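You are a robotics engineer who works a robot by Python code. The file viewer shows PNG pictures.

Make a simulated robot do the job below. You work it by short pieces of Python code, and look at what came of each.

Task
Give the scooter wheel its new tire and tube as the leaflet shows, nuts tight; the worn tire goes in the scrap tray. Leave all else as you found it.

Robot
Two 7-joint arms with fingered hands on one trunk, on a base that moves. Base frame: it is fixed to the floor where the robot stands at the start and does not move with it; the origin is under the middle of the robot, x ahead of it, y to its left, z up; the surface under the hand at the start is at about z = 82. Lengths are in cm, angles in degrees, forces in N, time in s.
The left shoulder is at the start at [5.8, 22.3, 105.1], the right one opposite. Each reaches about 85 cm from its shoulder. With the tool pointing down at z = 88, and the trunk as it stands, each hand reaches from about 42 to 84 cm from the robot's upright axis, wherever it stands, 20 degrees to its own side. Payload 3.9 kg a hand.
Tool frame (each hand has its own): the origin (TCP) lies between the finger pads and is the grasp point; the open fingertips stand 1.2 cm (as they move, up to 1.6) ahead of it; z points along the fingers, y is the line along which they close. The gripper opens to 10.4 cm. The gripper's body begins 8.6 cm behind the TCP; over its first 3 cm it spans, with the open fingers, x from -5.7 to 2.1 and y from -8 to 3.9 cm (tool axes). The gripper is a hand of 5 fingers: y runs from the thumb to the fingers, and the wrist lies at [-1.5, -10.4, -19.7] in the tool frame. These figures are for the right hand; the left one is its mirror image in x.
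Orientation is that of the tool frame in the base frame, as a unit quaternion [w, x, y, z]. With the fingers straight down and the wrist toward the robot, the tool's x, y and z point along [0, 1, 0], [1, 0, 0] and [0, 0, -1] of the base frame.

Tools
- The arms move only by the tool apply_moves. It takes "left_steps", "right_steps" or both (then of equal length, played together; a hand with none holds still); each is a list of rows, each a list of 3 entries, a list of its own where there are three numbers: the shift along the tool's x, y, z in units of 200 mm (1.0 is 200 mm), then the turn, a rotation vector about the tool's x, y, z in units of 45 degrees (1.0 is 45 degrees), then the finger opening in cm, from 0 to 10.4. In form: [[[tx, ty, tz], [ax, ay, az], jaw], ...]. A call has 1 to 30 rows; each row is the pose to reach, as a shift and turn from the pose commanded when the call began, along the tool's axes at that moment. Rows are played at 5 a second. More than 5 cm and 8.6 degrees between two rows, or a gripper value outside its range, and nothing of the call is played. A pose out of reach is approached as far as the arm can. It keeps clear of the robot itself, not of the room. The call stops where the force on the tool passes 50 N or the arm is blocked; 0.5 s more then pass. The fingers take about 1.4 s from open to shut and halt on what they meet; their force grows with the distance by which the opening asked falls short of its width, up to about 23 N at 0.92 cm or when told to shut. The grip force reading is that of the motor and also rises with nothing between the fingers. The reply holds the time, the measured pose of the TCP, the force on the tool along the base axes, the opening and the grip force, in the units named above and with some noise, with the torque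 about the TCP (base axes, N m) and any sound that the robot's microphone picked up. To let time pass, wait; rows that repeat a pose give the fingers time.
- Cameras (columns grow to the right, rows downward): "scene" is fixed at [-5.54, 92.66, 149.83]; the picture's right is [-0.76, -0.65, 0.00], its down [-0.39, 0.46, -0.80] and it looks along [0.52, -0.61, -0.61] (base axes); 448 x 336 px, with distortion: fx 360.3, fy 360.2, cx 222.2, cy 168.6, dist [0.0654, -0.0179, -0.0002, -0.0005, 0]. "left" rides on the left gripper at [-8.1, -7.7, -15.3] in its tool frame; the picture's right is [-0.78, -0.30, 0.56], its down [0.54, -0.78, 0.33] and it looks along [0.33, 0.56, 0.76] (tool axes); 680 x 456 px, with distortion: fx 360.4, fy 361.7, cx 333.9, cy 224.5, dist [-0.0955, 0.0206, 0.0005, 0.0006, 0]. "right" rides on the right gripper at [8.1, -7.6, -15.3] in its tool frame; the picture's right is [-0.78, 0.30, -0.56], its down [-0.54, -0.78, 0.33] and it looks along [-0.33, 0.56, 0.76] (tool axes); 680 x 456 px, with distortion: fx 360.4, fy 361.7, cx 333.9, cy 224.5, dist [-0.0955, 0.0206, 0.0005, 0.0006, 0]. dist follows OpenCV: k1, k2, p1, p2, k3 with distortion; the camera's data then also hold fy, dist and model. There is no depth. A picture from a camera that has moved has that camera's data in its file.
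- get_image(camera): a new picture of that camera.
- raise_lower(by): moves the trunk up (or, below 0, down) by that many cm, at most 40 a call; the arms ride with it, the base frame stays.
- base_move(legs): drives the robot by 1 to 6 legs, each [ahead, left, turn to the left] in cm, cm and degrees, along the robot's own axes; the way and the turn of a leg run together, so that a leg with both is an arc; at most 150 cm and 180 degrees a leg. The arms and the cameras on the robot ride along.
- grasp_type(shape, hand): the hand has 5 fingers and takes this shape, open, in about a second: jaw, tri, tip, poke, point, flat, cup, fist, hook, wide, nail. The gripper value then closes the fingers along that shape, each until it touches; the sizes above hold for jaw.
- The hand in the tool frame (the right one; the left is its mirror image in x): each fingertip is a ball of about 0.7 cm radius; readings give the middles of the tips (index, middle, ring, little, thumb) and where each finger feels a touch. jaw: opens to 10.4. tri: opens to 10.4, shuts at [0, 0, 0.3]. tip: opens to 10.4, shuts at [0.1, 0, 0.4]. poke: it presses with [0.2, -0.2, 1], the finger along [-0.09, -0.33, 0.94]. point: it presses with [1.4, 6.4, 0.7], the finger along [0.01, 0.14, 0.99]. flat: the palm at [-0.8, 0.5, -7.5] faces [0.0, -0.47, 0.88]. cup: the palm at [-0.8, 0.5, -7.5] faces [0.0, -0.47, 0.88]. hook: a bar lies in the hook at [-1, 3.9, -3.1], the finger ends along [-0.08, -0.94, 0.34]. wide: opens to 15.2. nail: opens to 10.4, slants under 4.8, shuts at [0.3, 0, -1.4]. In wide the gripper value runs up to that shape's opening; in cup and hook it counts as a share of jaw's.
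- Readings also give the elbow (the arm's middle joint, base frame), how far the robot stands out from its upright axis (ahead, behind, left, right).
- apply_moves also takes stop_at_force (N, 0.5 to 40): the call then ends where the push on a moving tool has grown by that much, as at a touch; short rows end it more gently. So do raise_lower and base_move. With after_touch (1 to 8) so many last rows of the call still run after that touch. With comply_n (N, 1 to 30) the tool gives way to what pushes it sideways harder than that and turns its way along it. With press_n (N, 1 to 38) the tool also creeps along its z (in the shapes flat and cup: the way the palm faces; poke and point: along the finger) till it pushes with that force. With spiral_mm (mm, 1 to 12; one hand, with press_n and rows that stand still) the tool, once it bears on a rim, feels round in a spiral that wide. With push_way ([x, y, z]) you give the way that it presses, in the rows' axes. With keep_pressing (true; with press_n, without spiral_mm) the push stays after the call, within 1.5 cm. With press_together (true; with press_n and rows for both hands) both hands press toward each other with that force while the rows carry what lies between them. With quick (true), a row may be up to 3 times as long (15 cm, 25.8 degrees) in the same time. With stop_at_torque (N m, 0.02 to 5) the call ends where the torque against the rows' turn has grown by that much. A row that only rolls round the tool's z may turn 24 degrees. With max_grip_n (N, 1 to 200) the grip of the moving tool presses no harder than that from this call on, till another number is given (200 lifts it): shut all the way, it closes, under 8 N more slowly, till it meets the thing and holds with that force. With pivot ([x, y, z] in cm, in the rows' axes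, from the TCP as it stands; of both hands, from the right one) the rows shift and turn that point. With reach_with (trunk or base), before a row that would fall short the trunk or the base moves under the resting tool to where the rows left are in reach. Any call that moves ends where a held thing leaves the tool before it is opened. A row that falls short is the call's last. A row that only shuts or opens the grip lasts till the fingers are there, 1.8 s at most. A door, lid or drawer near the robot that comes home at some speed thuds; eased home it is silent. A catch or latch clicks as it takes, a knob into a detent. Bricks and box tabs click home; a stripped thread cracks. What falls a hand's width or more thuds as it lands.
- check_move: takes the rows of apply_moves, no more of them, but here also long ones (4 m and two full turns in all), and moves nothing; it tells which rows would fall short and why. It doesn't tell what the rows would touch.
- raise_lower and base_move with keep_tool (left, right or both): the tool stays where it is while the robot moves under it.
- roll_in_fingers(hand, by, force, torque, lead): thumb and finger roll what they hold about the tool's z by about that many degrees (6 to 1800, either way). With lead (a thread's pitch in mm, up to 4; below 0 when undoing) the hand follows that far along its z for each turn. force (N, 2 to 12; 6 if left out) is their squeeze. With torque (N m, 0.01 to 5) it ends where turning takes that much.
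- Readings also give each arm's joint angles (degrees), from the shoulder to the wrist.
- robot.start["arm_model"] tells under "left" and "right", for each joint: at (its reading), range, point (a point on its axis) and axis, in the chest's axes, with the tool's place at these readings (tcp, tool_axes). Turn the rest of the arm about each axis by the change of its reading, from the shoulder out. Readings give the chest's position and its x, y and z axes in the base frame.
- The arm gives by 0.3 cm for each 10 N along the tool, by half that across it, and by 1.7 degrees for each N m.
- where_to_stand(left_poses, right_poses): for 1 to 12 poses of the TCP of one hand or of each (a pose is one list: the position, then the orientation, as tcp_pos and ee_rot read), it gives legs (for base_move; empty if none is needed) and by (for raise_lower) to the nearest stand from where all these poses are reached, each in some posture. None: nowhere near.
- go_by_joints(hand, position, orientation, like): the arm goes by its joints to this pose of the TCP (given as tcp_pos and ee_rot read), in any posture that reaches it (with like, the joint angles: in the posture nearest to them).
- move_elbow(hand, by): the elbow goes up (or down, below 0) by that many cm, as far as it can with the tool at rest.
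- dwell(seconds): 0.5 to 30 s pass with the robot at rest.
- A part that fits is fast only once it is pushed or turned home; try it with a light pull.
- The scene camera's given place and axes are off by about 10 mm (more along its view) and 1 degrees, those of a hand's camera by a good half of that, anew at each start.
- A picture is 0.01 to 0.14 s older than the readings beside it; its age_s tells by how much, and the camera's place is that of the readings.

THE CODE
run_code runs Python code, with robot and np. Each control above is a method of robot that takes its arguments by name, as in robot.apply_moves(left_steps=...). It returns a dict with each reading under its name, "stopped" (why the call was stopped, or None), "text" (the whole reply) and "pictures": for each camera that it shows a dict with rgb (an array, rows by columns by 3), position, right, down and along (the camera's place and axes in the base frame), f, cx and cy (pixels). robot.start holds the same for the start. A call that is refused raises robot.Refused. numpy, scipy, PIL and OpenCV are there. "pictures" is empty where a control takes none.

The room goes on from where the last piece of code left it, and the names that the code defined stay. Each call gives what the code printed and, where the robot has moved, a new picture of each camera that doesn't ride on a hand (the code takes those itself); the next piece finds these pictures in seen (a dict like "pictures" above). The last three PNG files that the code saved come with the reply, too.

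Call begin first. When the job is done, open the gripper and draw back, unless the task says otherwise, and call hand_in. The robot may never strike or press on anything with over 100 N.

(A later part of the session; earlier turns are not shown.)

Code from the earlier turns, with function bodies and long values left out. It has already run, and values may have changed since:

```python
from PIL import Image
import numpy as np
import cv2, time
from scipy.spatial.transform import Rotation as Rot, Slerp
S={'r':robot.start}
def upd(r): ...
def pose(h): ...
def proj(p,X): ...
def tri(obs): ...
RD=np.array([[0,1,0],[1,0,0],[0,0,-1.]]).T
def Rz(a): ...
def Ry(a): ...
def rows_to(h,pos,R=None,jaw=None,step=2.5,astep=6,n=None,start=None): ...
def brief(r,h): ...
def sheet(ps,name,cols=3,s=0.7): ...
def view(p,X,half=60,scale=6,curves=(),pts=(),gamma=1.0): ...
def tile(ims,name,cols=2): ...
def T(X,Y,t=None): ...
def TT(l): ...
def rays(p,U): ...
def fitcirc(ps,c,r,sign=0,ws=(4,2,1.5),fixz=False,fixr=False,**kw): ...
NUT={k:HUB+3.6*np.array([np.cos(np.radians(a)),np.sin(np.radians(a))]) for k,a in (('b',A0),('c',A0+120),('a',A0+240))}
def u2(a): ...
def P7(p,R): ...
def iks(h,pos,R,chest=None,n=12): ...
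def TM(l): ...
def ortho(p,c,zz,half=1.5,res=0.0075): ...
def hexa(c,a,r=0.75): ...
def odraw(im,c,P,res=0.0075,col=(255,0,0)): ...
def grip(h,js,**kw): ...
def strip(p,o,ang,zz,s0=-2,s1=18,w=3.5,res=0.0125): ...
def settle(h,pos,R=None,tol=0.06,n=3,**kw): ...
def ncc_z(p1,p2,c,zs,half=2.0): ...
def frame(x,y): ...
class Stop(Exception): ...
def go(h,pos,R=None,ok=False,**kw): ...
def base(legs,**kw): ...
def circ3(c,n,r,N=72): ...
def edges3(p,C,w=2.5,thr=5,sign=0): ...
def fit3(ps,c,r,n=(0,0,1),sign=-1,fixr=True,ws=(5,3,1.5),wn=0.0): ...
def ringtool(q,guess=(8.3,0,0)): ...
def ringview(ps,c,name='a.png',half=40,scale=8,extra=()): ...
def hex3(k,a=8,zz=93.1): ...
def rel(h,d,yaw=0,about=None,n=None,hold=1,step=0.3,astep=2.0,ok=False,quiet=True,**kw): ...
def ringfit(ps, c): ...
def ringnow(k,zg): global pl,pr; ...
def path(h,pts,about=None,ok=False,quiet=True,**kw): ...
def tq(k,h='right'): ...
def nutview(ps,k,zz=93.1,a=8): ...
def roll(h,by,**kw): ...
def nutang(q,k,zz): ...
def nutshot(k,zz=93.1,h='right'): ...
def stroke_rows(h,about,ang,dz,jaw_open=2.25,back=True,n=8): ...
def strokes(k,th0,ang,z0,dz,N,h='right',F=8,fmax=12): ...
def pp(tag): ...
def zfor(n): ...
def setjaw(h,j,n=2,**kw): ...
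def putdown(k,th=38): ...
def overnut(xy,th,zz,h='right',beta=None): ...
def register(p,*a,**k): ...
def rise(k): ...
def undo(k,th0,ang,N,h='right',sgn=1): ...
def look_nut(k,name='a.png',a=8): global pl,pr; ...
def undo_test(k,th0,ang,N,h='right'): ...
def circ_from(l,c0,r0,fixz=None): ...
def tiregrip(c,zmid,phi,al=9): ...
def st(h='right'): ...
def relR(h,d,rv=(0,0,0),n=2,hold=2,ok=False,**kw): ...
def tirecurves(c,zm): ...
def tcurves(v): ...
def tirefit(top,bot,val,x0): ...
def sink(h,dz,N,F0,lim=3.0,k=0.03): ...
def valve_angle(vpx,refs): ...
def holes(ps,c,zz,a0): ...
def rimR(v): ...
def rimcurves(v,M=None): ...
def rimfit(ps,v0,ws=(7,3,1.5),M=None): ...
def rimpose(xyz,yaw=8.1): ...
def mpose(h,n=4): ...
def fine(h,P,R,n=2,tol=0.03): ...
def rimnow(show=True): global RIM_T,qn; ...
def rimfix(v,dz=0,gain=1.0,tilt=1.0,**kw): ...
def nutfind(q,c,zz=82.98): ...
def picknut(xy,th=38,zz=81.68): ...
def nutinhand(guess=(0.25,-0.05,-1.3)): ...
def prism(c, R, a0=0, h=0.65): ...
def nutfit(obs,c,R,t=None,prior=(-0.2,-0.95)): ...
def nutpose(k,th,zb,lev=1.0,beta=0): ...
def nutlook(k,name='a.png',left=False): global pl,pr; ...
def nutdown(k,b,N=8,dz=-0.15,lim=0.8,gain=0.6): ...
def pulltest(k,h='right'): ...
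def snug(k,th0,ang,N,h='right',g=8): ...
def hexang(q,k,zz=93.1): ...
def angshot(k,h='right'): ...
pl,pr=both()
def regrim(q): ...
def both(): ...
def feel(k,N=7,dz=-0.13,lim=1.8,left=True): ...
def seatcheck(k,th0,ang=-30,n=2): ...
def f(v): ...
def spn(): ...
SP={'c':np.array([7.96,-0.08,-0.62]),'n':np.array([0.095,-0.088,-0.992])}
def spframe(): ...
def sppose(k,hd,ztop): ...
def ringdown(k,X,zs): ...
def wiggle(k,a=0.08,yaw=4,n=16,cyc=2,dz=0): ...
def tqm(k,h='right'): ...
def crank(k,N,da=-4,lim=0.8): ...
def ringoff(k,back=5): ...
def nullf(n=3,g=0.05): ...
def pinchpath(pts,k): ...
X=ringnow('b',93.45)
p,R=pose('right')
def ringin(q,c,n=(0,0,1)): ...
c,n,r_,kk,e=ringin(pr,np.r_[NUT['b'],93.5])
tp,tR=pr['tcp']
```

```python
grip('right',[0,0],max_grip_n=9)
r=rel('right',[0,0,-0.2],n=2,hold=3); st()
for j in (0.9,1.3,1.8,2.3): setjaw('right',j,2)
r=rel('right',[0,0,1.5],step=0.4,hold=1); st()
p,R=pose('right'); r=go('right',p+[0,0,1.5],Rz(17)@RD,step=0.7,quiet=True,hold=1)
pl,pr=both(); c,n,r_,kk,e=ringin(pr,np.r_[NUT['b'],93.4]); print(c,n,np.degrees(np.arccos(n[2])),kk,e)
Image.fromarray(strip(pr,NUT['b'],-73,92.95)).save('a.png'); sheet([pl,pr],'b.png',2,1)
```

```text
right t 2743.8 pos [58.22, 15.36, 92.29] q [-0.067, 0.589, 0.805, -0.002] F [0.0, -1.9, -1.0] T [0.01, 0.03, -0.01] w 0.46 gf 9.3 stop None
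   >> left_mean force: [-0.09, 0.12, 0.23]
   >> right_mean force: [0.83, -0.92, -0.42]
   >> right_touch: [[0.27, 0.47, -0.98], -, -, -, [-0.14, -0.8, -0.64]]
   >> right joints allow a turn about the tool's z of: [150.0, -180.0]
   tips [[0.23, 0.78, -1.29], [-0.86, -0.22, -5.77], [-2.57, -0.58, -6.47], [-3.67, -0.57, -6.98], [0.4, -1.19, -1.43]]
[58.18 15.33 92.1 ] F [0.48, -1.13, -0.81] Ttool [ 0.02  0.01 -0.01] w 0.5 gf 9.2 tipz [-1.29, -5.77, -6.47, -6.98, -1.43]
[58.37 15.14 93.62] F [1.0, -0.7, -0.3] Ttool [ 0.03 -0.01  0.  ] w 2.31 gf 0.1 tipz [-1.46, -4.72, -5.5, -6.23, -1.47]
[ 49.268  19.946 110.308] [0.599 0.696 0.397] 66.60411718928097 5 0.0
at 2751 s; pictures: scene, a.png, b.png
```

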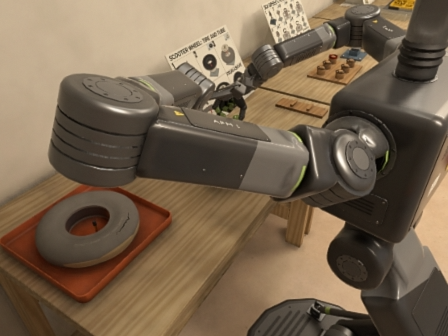

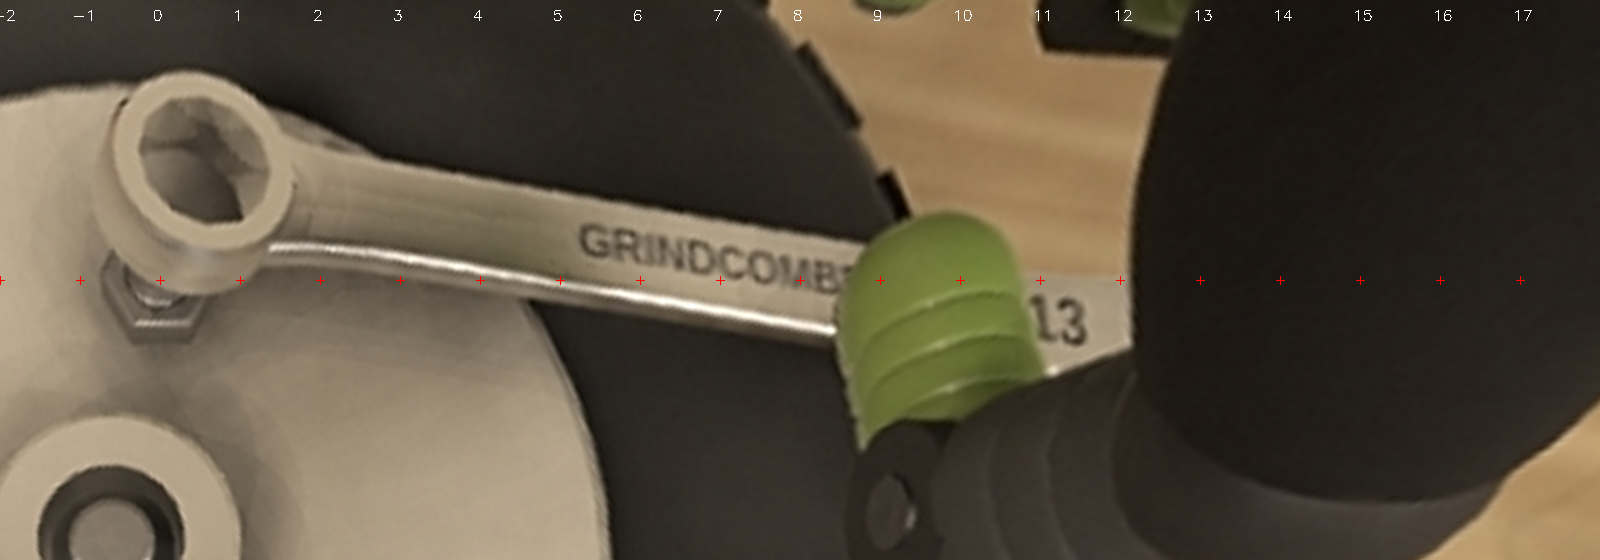

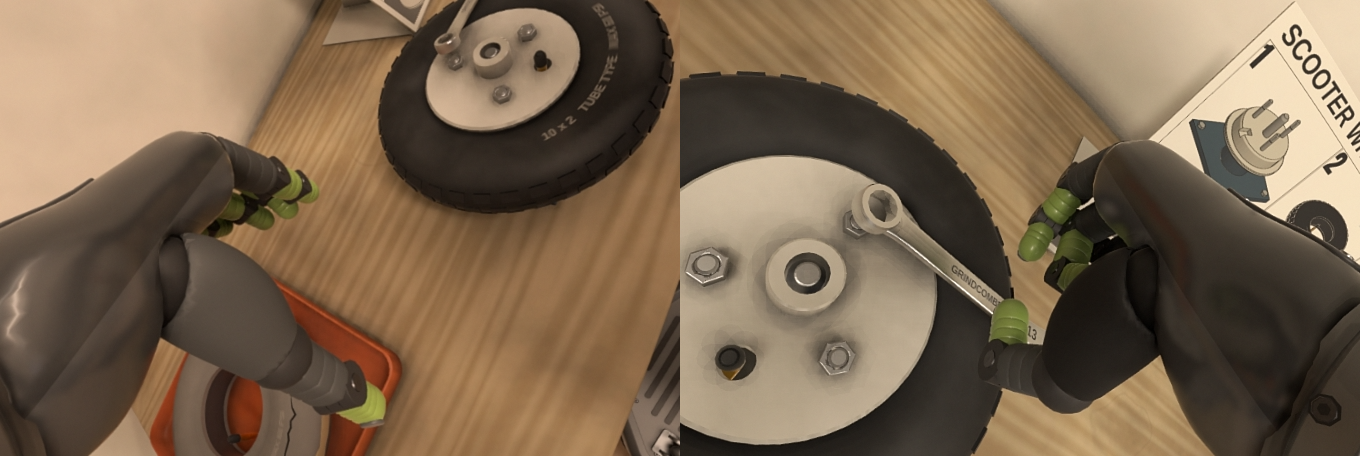

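```python
X0=tri([(pl,447,43),(pr,201,206)]); print(X0)
def cp(q): q=dict(q); q.pop('g',None); return q
c,n,r_,kk,e=fit3([cp(pr)],X0[0],0.735,n=(0.25,-0.25,1),sign=1,ws=(4,2.5,1.5)); print(c,n,kk,e)
tile([view(pl,X0[0],half=45,scale=8,curves=[circ3(c,n,0.735),circ3(c,n,1.02)]),view(pr,X0[0],half=45,scale=8,curves=[circ3(c,n,0.735),circ3(c,n,1.02),circ3(c-0.9*n,n,1.02)])],'a.png')
r=go('left',[52,40,106],Rz(-60)@RD,step=1.5,quiet=True,hold=1)
pl2,pr2=both(); sheet([pl2,pr2],'b.png',2,1)
```

```text
(array([56.333, 22.471, 94.798]), [0.1, 0.1])
[56.293 22.419 95.265] [ 0.206 -0.23   0.951] 75 0.005219777575598439
at 2754 s; pictures: scene, a.png, b.png
```

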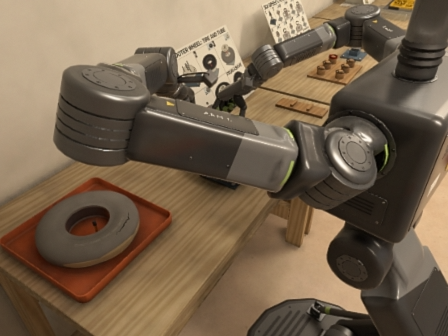

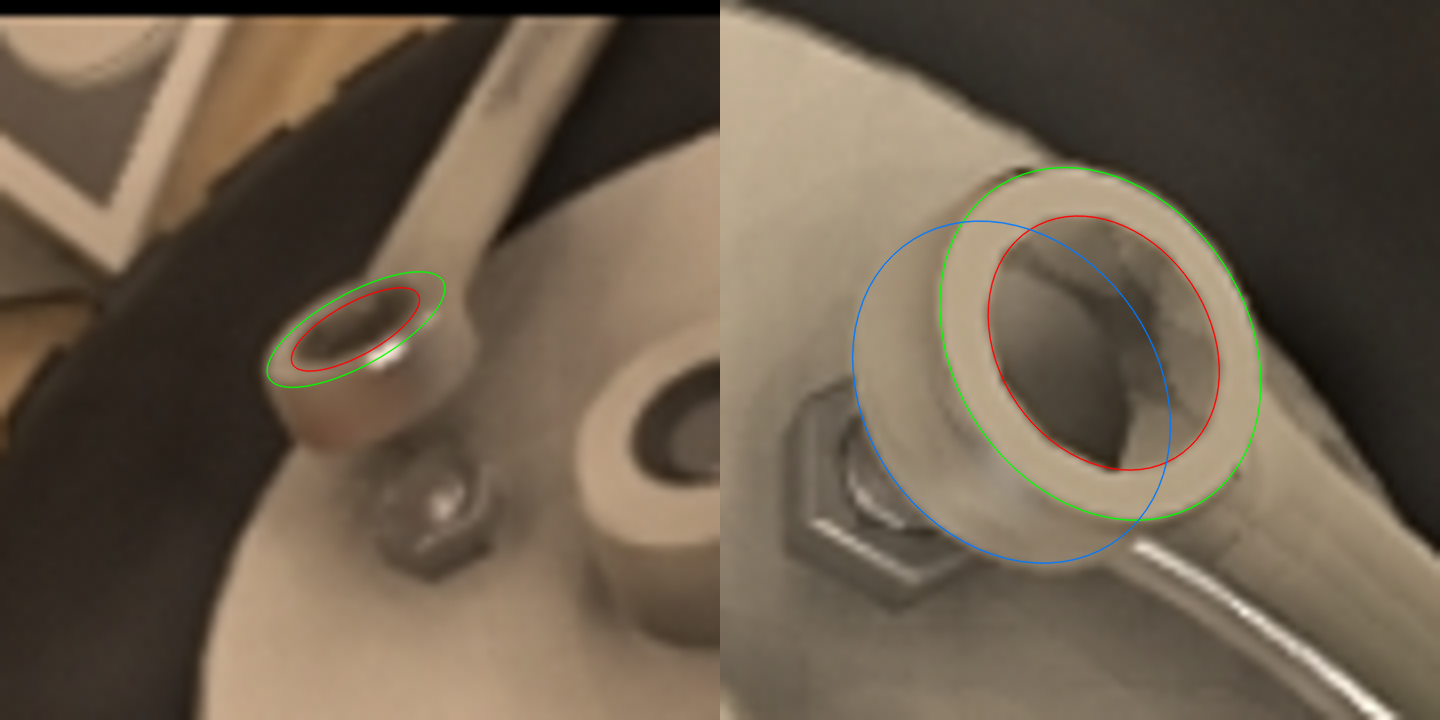

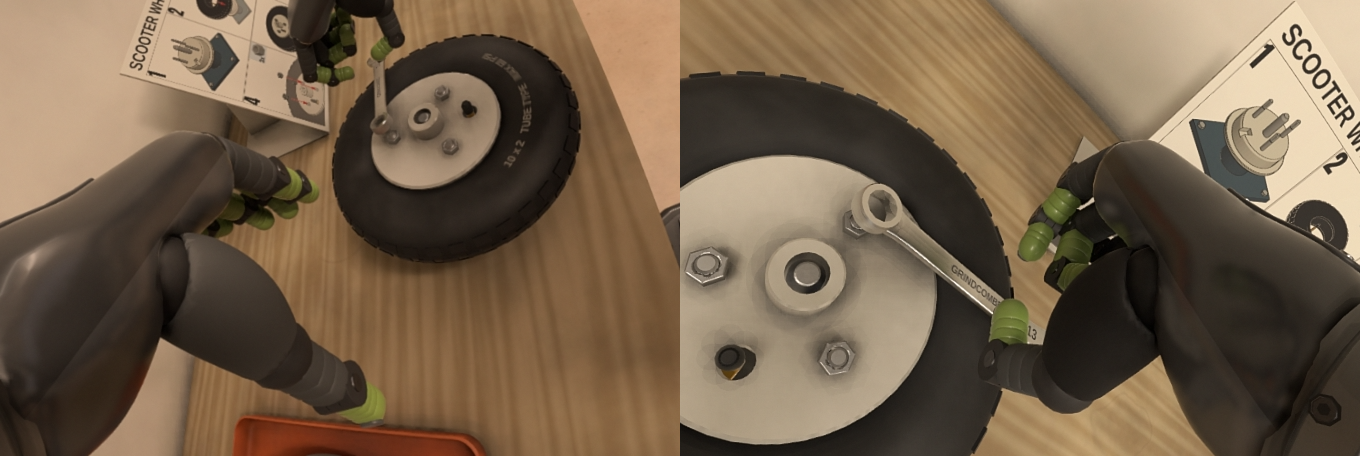

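```python
def strip3(p,o,e,n,s0=-2,s1=17,w=2.5,res=0.0125):
    f=np.cross(n,e); s,t=np.meshgrid(np.arange(s0,s1,res),-np.arange(-w,w,res))
    U=proj(p,o+np.outer(s.ravel(),e)+np.outer(t.ravel(),f)).astype(np.float32).reshape(*s.shape,2)
    im=cv2.remap(p['rgb'],U[...,0],U[...,1],cv2.INTER_CUBIC)
    for k in range(int(np.ceil(s0)),int(s1)):
        x_=int((k-s0)/res); cv2.drawMarker(im,(x_,int(w/res)),(255,0,0),cv2.MARKER_CROSS,8,1); cv2.putText(im,str(k),(x_-8,20),0,0.5,(255,255,255),1)
    return im
def inplane(hd,n):
    u=u2(hd); e=np.r_[u,-(u@n[:2])/n[2]]; return e/np.linalg.norm(e)
c,n,r_,kk,e_=fit3([cp(pr2)],c,0.735,n=n,sign=1,ws=(3,1.5)); print(c,n)
e=inplane(-75,n); o=c-0.25*n; print(e,o+7.9*e)
Image.fromarray(np.vstack([strip3(pr2,o,e,n),strip3(pl2,o,e,n)])).save('a.png')
```

```text
[56.32  22.428 95.205] [ 0.202 -0.226  0.953]
[ 0.249 -0.929 -0.273] [58.237 15.144 92.808]
at 2754 s; pictures: a.png
```

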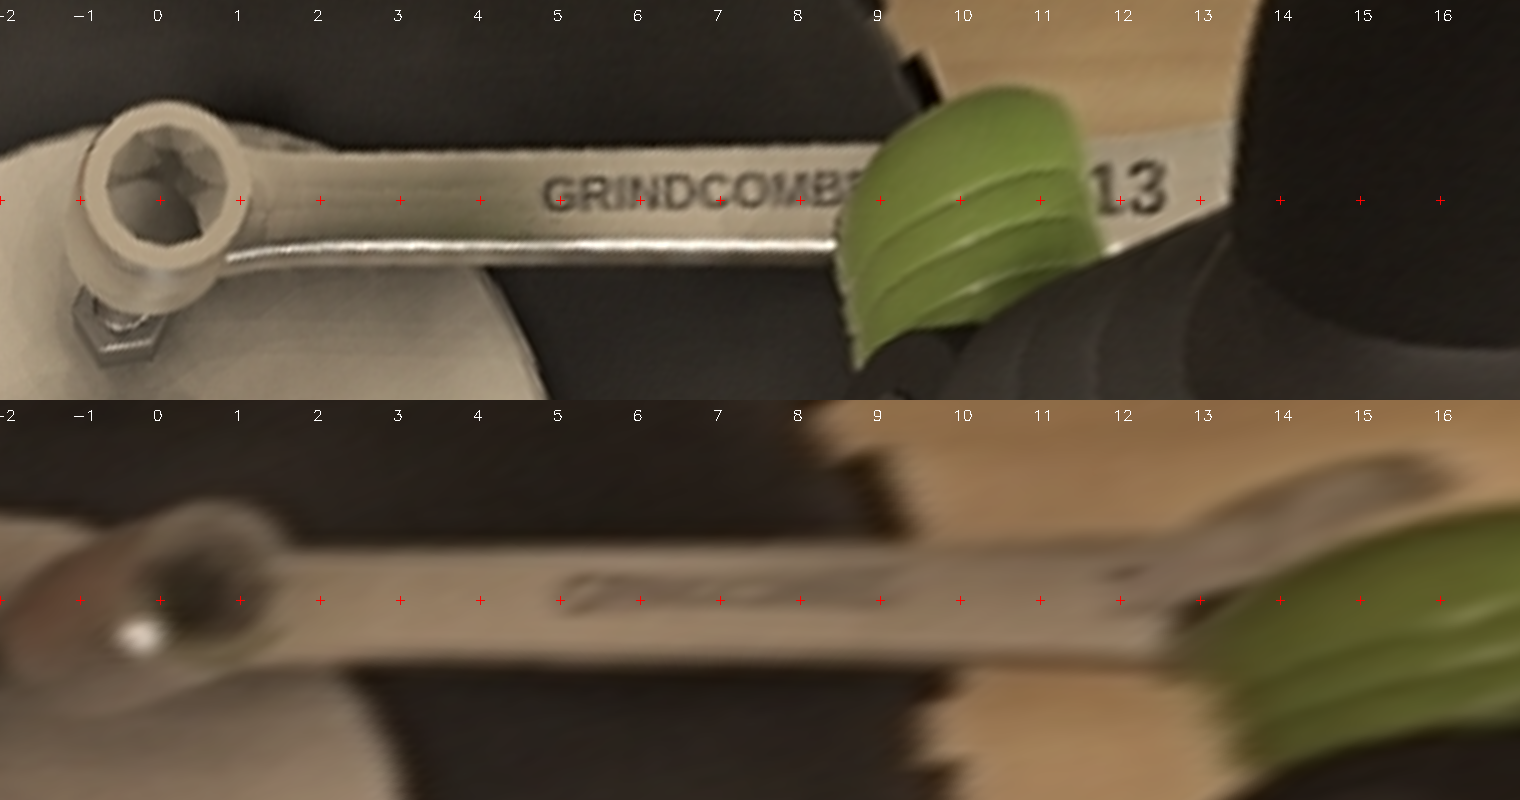

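```python
e=inplane(-74.4,n); top=o+7.95*e
RG=np.c_[-e,np.cross(-n,-e),-n]; PG=top-RG@np.array([-0.08,-0.12,-0.94]); print(RG,PG)
r=go('right',PG+2.0*n,RG,jaw=2.4,step=0.5,astep=3,quiet=True,hold=1); settle('right',PG+2*n,RG,tol=0.1,n=2)
r=go('right',PG+0.5*n,RG,step=0.25,quiet=True,hold=1,stop_at_force=1.5); settle('right',PG+0.45*n,RG,tol=0.1,n=2,stop_at_force=1.5); st()
pl,pr=both(); c2,n2,r_,kk,e_=fit3([cp(pr)],c,0.735,n=n,sign=1,ws=(4,2,1.5)); tp,tR=pr['tcp']; print(c2,n2,'tool',tR.T@(c2-tp-pr.get('reg',0)),tR.T@n2)
tile([view(q,top,half=60,scale=6,pts=[top],gamma=0.7) for q in (pl,pr)],'a.png')
```

```text
[[-0.259  0.945 -0.202]
 [ 0.926  0.302  0.226]
 [ 0.275 -0.129 -0.953]] [58.229 15.445 91.894]
[58.44 15.29 92.24] F [0.2, -0.4, 0.0] Ttool [ 0.01 -0.01  0.02] w 2.36 gf 0.2 tipz [-1.46, -4.72, -5.5, -6.23, -1.46]
[56.289 22.485 95.111] [ 0.199 -0.229  0.953] tool [ 7.924 -0.242 -0.709] [-0.004 -0.002 -1.   ]
at 2761 s; pictures: scene, a.png
```

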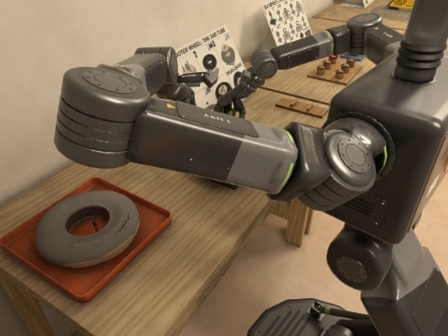

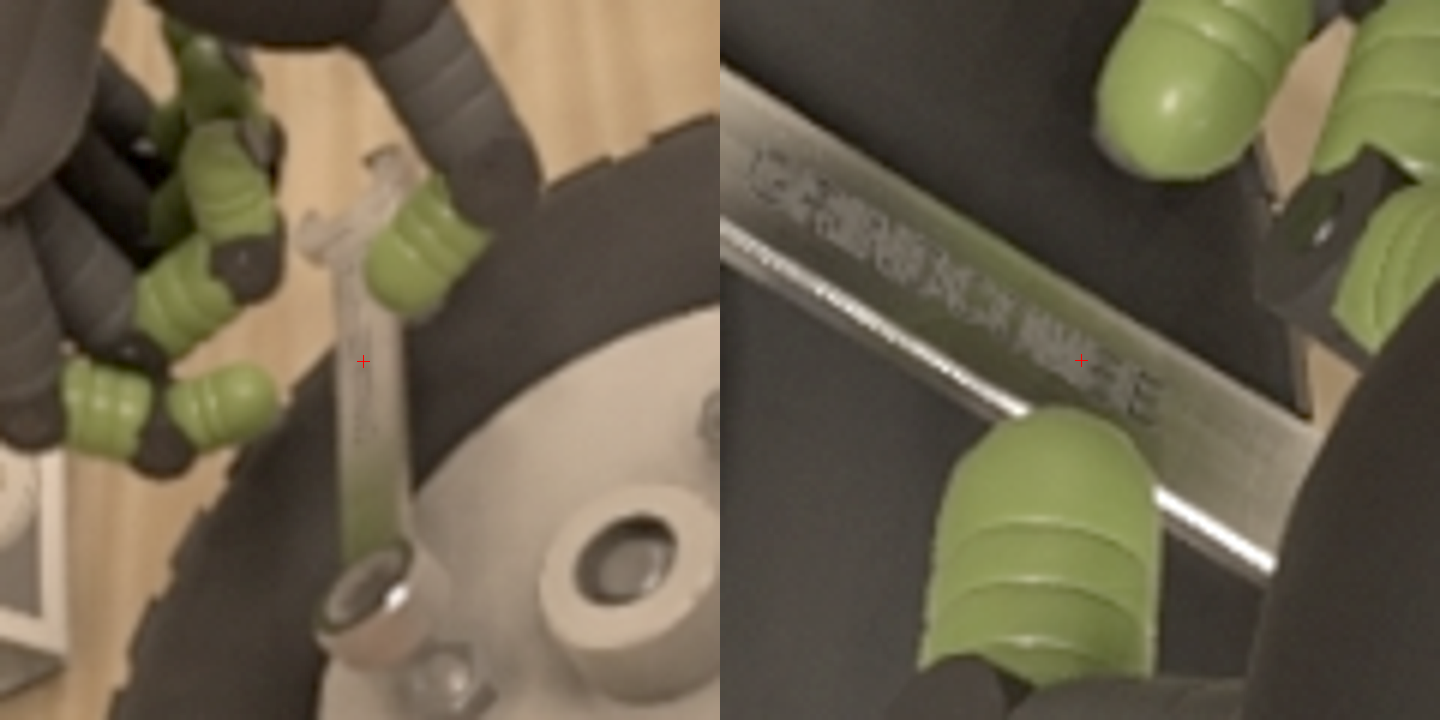

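```python
r=relR('right',-0.5*n,n=4,hold=2,stop_at_force=1.5,ok=True); st()
grip('right',[1.9,1.6,0,0,0],max_grip_n=5)
grip('right',[0,0,0],max_grip_n=9)
r=relR('right',0.7*n,n=4,hold=3); st()
def sphand(guess=None,show='a.png'):
    global pl,pr
    pl,pr=both(); tp,tR=pr['tcp']; tp=tp+pr.get('reg',np.zeros(3))
    g=SP['c'] if guess is None else np.array(guess)
    c,n,r_,kk,e_=fit3([cp(pr)],tp+tR@g,0.735,n=tR@(SP['n'] if guess is None else np.array([0,0,-1.])),sign=1,ws=(6,3,1.5))
    r=S['r']; print('ring',c,n,'tool',tR.T@(c-tp),tR.T@n,kk,round(e_,4),'w',r['right_gripper_width'],[r['right_touch'][i] for i in (0,4)] if r.get('right_touch') else None)
    if show: tile([view(q,c,half=40,scale=8,curves=[circ3(c,n,0.735),circ3(c,n,1.02),circ3(c-0.9*n,n,1.02)]) for q in (pl,pr)],show)
    return c,n,tR.T@(c-tp),tR.T@n
c3,n3,ct,nt=sphand((7.92,-0.2,-1.2))
```

```text
[58.37 15.37 91.69] F [-0.46, 0.61, -0.4] Ttool [ 0.02  0.04 -0.01] w 2.36 gf 0.0 tipz [-1.46, -4.72, -5.5, -6.23, -1.46]
right t 2765.5 pos [58.39, 15.48, 91.77] q [-0.149, 0.589, 0.793, 0.031] F [1.0, -0.7, 0.3] T [-0.02, -0.01, 0.01] w 0.82 gf 4.7 stop None
   >> left_mean force: [-0.04, 0.03, -0.09]
   >> right_mean force: [-0.06, -0.44, 0.51]
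   >> right_touch: [[-0.12, 0.48, -0.79], -, -, -, [-0.12, -0.92, -0.71]]
   >> right joints allow a turn about the tool's z of: [160.0, -130.0]
   tips [[0.41, 0.98, -1.38], [-0.9, -0.32, -5.68], [-2.46, -0.54, -6.36], [-3.56, -0.72, -6.89], [0.31, -1.37, -1.49]]
right t 2766.2 pos [58.42, 15.57, 91.9] q [-0.149, 0.589, 0.793, 0.032] F [0.4, 0.2, 2.2] T [0.01, 0.0, 0.0] w 0.79 gf 8.9 stop None
   >> left_mean force: [-0.02, -0.1, 0.06]
   >> right_mean force: [-0.1, -0.87, 1.81]
   >> right_touch: [[-0.1, 0.55, -0.74], -, -, -, [-0.05, -0.86, -0.67]]
   >> right joints allow a turn about the tool's z of: [160.0, -130.0]
   tips [[0.41, 0.98, -1.38], [-0.94, -0.32, -5.78], [-2.38, -0.51, -6.52], [-3.61, -0.68, -7.0], [0.31, -1.37, -1.49]]
[58.35 15.51 92.32] F [-0.68, 3.19, -0.52] Ttool [-0.02 -0.01  0.03] w 0.69 gf 9.3 tipz [-1.35, -5.78, -6.52, -7.0, -1.51]
Traceback (most recent call last):
  File "code193", line 14, in <module>
    c3,n3,ct,nt=sphand((7.92,-0.2,-1.2))
                ~~~~~~^^^^^^^^^^^^^^^^^^
  File "code193", line 10, in sphand
    c,n,r_,kk,e_=fit3([cp(pr)],tp+tR@g,0.735,n=tR@(SP['n'] if guess is None else np.array([0,0,-1.])),sign=1,ws=(6,3,1.5))
                 ~~~~^^^^^^^^^^^^^^^^^^^^^^^^^^^^^^^^^^^^^^^^^^^^^^^^^^^^^^^^^^^^^^^^^^^^^^^^^^^^^^^^^^^^^^^^^^^^^^^^^^^^^
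  File "code46", line 18, in fit3
    C=circ3(v[:3],[v[4],v[5],1],v[3]); E=[(p['position'],rays(p,edges3(p,C,w,sign=sign))) for p in ps]
                                                         ~~~~^^^^^^^^^^^^^^^^^^^^^^^^^^^
  File "code14", line 24, in rays
    n=cv2.undistortPoints(np.array(U,float)[:,None],Kof(p),np.array(p['dist']))[:,0]
      ~~~~~~~~~~~~~~~~~~~^^^^^^^^^^^^^^^^^^^^^^^^^^^^^^^^^^^^^^^^^^^^^^^^^^^^^^
cv2.error: OpenCV(4.12.0) /io/opencv/modules/core/src/matrix_expressions.cpp:24: error: (-5:Bad argument) Matrix operand is an empty matrix. in function 'checkOperandsExist'
at 2768 s; pictures: scene
```

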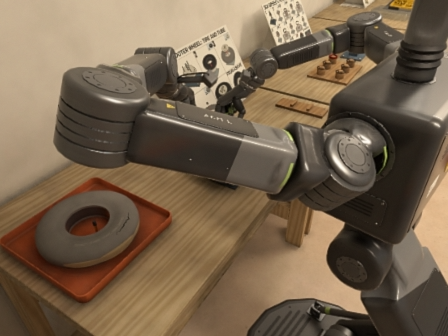

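```python
sheet([pl,pr],'a.png',2,1); tile([view(q,np.r_[NUT['b']+[1,-3],93.5],half=110,scale=3) for q in (pl,pr)],'b.png'); st(); print(S['r']['right_touch'])
```

```text
[58.35 15.51 92.33] F [-1.15, 2.96, -0.94] Ttool [-0.01 -0.01  0.04] w 0.69 gf 8.9 tipz [-1.35, -5.78, -6.52, -7.0, -1.51]
[[-0.1, 0.44, -0.76], None, None, None, [-0.13, -0.73, -0.69]]
at 2768 s; pictures: a.png, b.png
```

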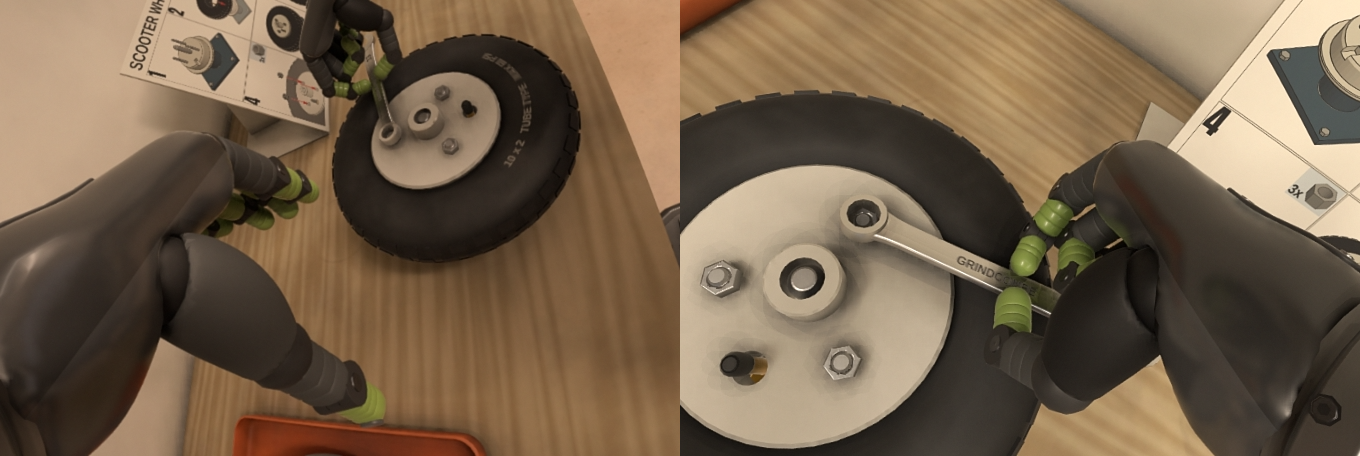

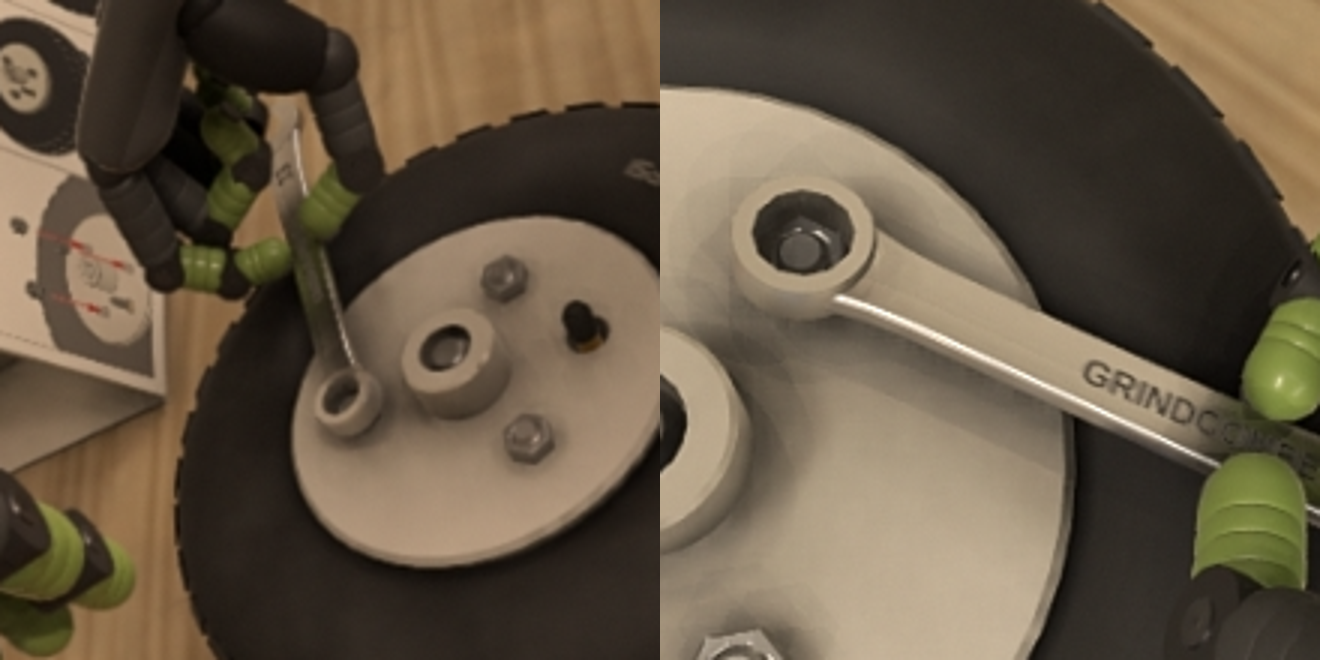

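```python
nullf(n=3,g=0.04)
PIN=np.array([-0.1,-0.15,-0.73])
def pin(): p,R=pose('right'); return p+R@PIN
def ringat(k,z=93.9,show='a.png',n0=(0,0,1)):
    global pl,pr
    pl,pr=both(); tp,tR=pr['tcp']; tp=tp+pr.get('reg',np.zeros(3))
    c,n,r_,kk,e_=fit3([cp(pr)],np.r_[NUT[k],z],0.735,n=n0,sign=1,ws=(6,3,1.5))
    r=S['r']; pn=tp+tR@PIN
    print('ring off',(c[:2]-NUT[k]).round(2),'z %.2f'%c[2],'n',n.round(2),'tool',(tR.T@(c-tp)).round(2),(tR.T@n).round(2),kk,round(e_,4),'pin z %.2f'%pn[2],'w',r['right_gripper_width'],'F',r['right_mean force'],[r['right_touch'][i] for i in (0,4)] if r.get('right_touch') else None)
    if show: tile([view(q,c,half=40,scale=8,curves=[circ3(c,n,0.735),circ3(c,n,1.02),circ3(c-0.9*n,n,1.02)]) for q in (pl,pr)],show)
    return c,n
c,n=ringat('b',93.9,'b.png')
pn=pin(); print(pn)
Rt=Rz(15.5)@RD; p0,R0=pose('right'); rv=Rot.from_matrix(R0.T@Rt).as_rotvec()
rows=[]
for i in range(1,13):
    Rk=R0@Rot.from_rotvec(rv*i/12).as_matrix(); pk=pn+[0,0,0.25*i/12]-Rk@PIN
    rows.append([list(R0.T@(pk-p0)/20),list(np.degrees(rv)*i/12/45),0.0])
r=upd(robot.apply_moves(right_steps=rows+[rows[-1]]*3)); st()
c,n=ringat('b',93.9)
```

```text
F [0.09, -0.11, -0.92]
ring off [0.06 0.12] z 93.50 n [-0.03 -0.04  1.  ] tool [ 7.72 -0.3   1.11] [ 0.24 -0.17 -0.96] 75 0.005 pin z 93.10 w 0.7 F [0.63, -0.77, -0.54] [[-0.03, 0.43, -0.93], [-0.12, -0.83, -0.73]]
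[58.51  15.188 93.098]
[58.58 15.44 92.67] F [-0.21, 0.04, -0.83] Ttool [ 0.01 -0.03  0.01] w 0.65 gf 9.2 tipz [-1.42, -5.92, -6.58, -7.03, -1.44]
ring off [0.06 0.07] z 93.27 n [-0.05  0.05  1.  ] tool [ 7.9  -0.58 -0.6 ] [ 0.06 -0.04 -1.  ] 75 0.0048 pin z 93.40 w 0.6 F [-0.29, 0.11, -0.88] [[-0.15, 0.5, -0.8], [-0.04, -0.91, -0.61]]
at 2775 s; pictures: scene, b.png, a.png
```

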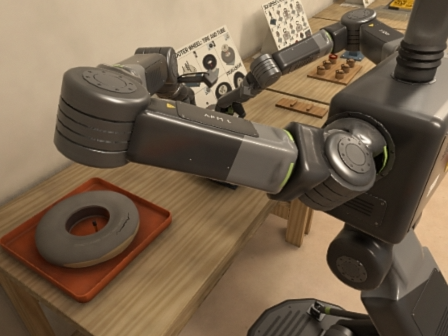

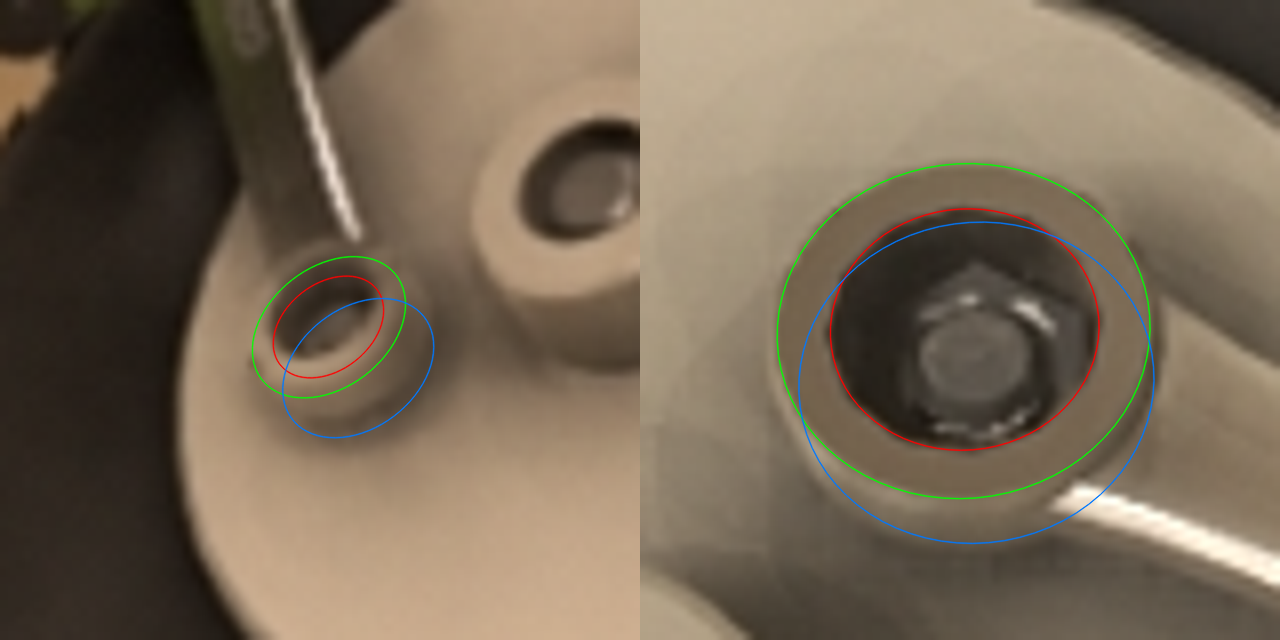

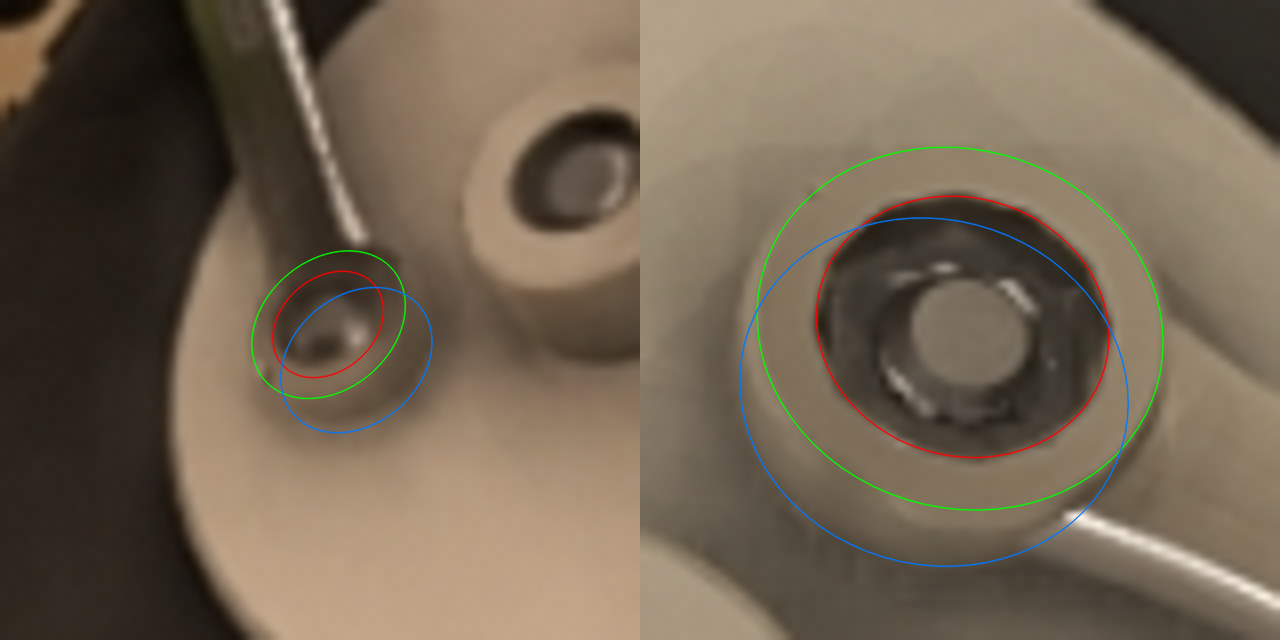

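```python
def pinchpath(pts,k):
    h='right'; p0,R0=pose(h); c0=p0+R0@PIN; about=np.r_[NUT[k],c0[2]]; rows=[]
    for q in pts:
        Q=Rz(q[3]); Rk=Q@R0@Ry(q[4]); pk=about+Q@(c0-about)+np.array(q[:3])-Rk@PIN
        rows.append([list(R0.T@(pk-p0)/20),list(Rot.from_matrix(R0.T@Rk).as_rotvec(degrees=True)/45),0.0])
    r=upd(robot.apply_moves(right_steps=rows))
    if r['stopped']: brief(r,h); raise Stop(r['stopped'])
    return r
pinchpath([(0,0,0.02*i,0,0.7*i) for i in range(1,11)]+[(0,0,0.2,0,7)]*3,'b')
c,n=ringat('b',93.9)
```

```text
right t 2777.2 pos [58.68, 15.42, 92.82] q [-0.031, 0.606, 0.794, 0.023] F [0.7, 0.2, -0.3] T [0.05, 0.02, -0.01] w 0.01 gf 3.9 stop stopped in row 9 (right hand): the held thing left the tool; the commanded pose is now the measured one
   >> right joints allow a turn about the tool's z of: [140.0, -190.0]
   >> stopped in row 9 (right hand): the held thing left the tool; the commanded pose is now the measured one
Traceback (most recent call last):
  File "code196", line 10, in <module>
    pinchpath([(0,0,0.02*i,0,0.7*i) for i in range(1,11)]+[(0,0,0.2,0,7)]*3,'b')
    ~~~~~~~~~^^^^^^^^^^^^^^^^^^^^^^^^^^^^^^^^^^^^^^^^^^^^^^^^^^^^^^^^^^^^^^^^^^^
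  File "code196", line 8, in pinchpath
    if r['stopped']: brief(r,h); raise Stop(r['stopped'])
                                 ^^^^^^^^^^^^^^^^^^^^^^^^
Stop: stopped in row 9 (right hand): the held thing left the tool; the commanded pose is now the measured one
at 2777 s; pictures: scene
```

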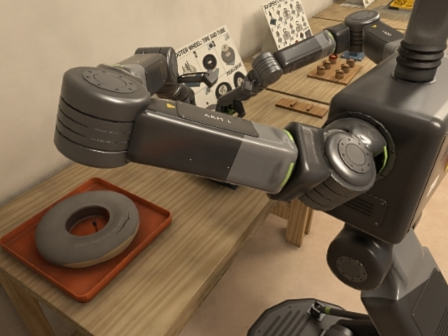

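```python
pl,pr=both(); sheet([pl,pr],'a.png',2,1); tile([view(q,np.r_[NUT['b']+[1,-4],93.0],half=110,scale=3) for q in (pl,pr)],'b.png'); st(); print(S['r']['text'][-300:])
```

```text
[58.66 15.42 92.83] F [-0.04, 0.19, 0.14] Ttool [-0.01 -0.    0.03] w 0.01 gf 8.8 tipz [-1.33, -5.1, -5.83, -6.46, -1.61]
-52.1, 64.7]
right_elbow: [34.71, -15.81, 119.41]
trunk travel left (down, up): [-30.4, 8.7]
robot x, y, heading: [8.29, 27.85, -0.1]
stands out: [55.5, 36.4, 53.6, 50.6]
chest position: [5.94, 27.82, 119.04]
chest axes: [[0.9995, -0.0075, -0.0302], [0.0075, 1.0, -0.0002], [0.0302, -0.0001, 0.9995]]
at 2778 s; pictures: scene, a.png, b.png
```

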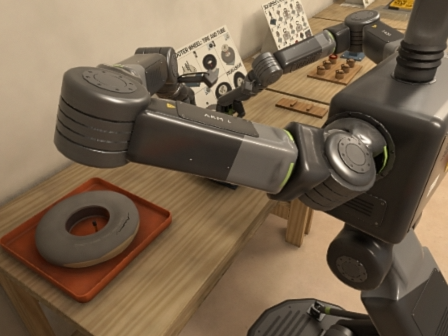

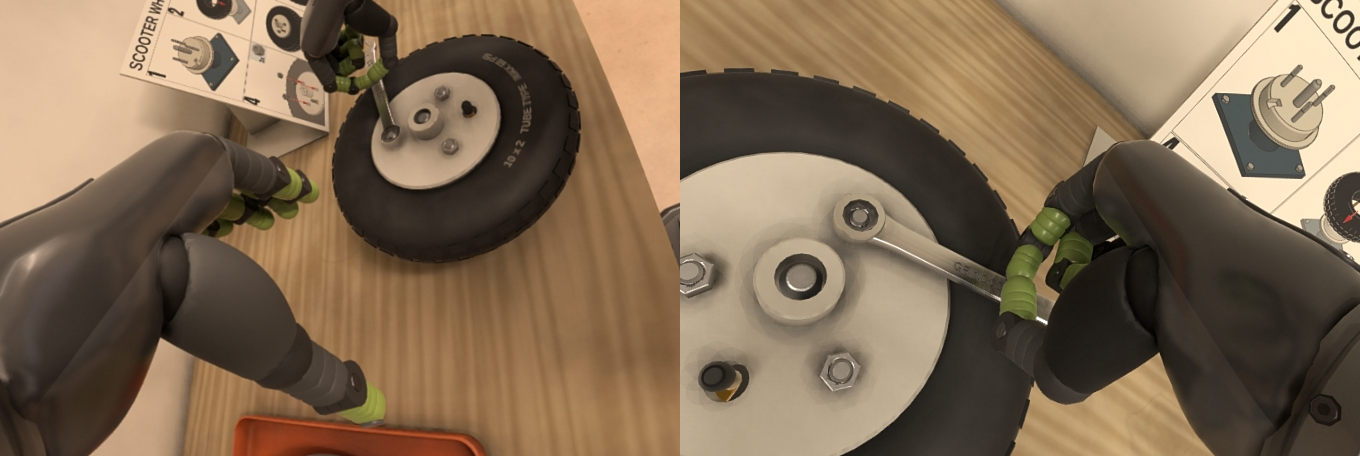

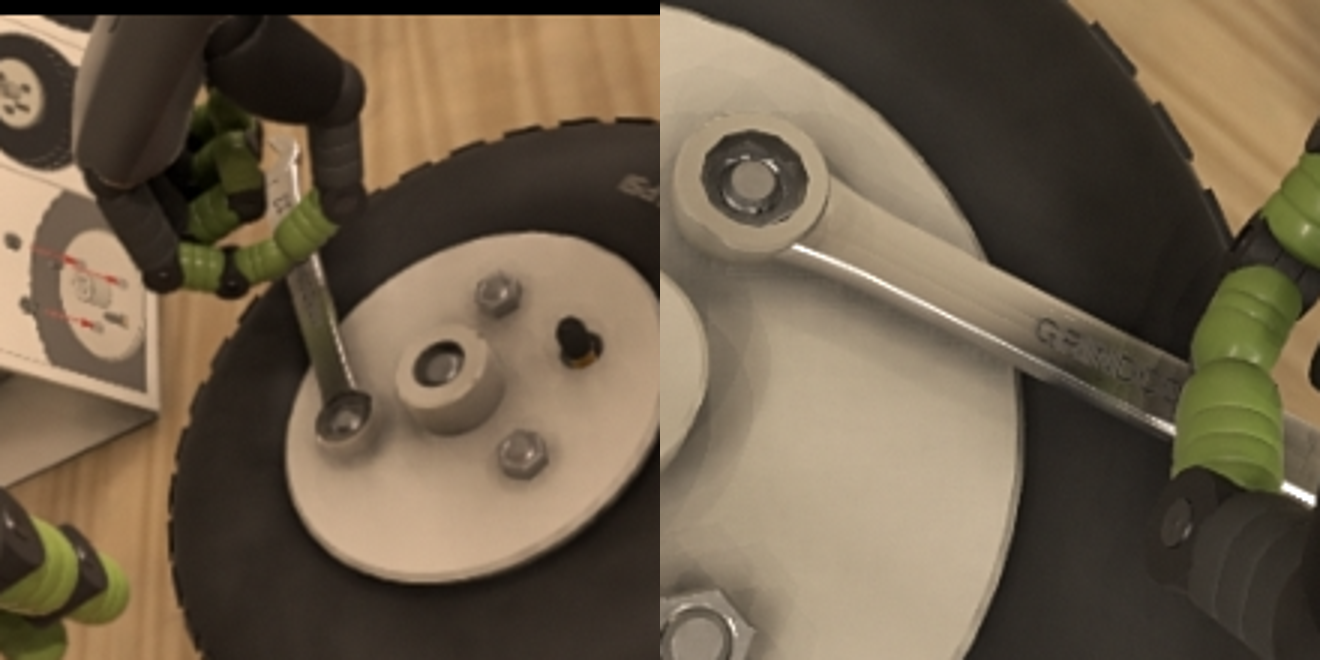

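```python
r=rel('right',[0,0,3],step=0.5,hold=0)
p,R=pose('right'); r=go('right',[58.8,12.5,97.5],Rz(16)@RD,step=1,quiet=True,jaw=2.0)
r=upd(robot.grasp_type(shape='tri',hand='right')); setjaw('right',2.8)
c,n=ringat('b',93.4,'b.png')
e=inplane(-73,n); o=np.r_[c[:2],93.38]-0.25*n
Image.fromarray(np.vstack([strip3(pr,o,e,n),strip3(pl,o,e,n)])).save('a.png'); print(o+10.3*e)
for k,hds in (('c',(70,85,100,220,190,160,130)),('a',(-160,-175))):
    for hd in hds:
        R=Rz(hd+90)@RD; P=np.r_[NUT[k]+10.3*u2(hd),93.3]
        rr=robot.check_move(right_steps=rows_to('right',P,R,None,n=12)); print(k,hd,rr['text'].split('\n')[0][:200])
```

```text
ring off [0.1  0.05] z 93.25 n [-0. -0.  1.] tool [10.82  0.12  4.19] [ 0. -0. -1.] 75 0.0061 pin z 98.14 w 2.88 F [-0.11, -0.29, 0.36] None
[58.98  13.014 93.118]
c 70 every row is in reach
c 85 right hand would fall short: row 12 (row 12: the arm would meet the other arm; short by 2.0 cm and 13.0 degrees; the last pose is in reach with the trunk moved by -10.0 cm; with reach_with the robot l
c 100 right hand would fall short: row 11, 12 (row 11: the arm would meet the other arm; short by 1.7 cm and 12.0 degrees; the last pose is in reach with the trunk moved by -10.0 cm; with reach_with the rob
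c 220 every row is in reach
c 190 every row is in reach
c 160 right hand would fall short: row 11, 12 (row 11: the arm would meet the robot's body; short by 1.4 cm and 7.0 degrees; another posture of the arm reaches the last pose; with reach_with the robot looks
c 130 right hand would fall short: row 9, 10, 11, 12 (row 9: the arm would meet the other arm; short by 1.6 cm and 9.0 degrees; the last pose is in reach with the trunk moved by -10.0 cm; with reach_with th
a -160 every row is in reach
a -175 every row is in reach
at 2784 s; pictures: scene, b.png, a.png
```

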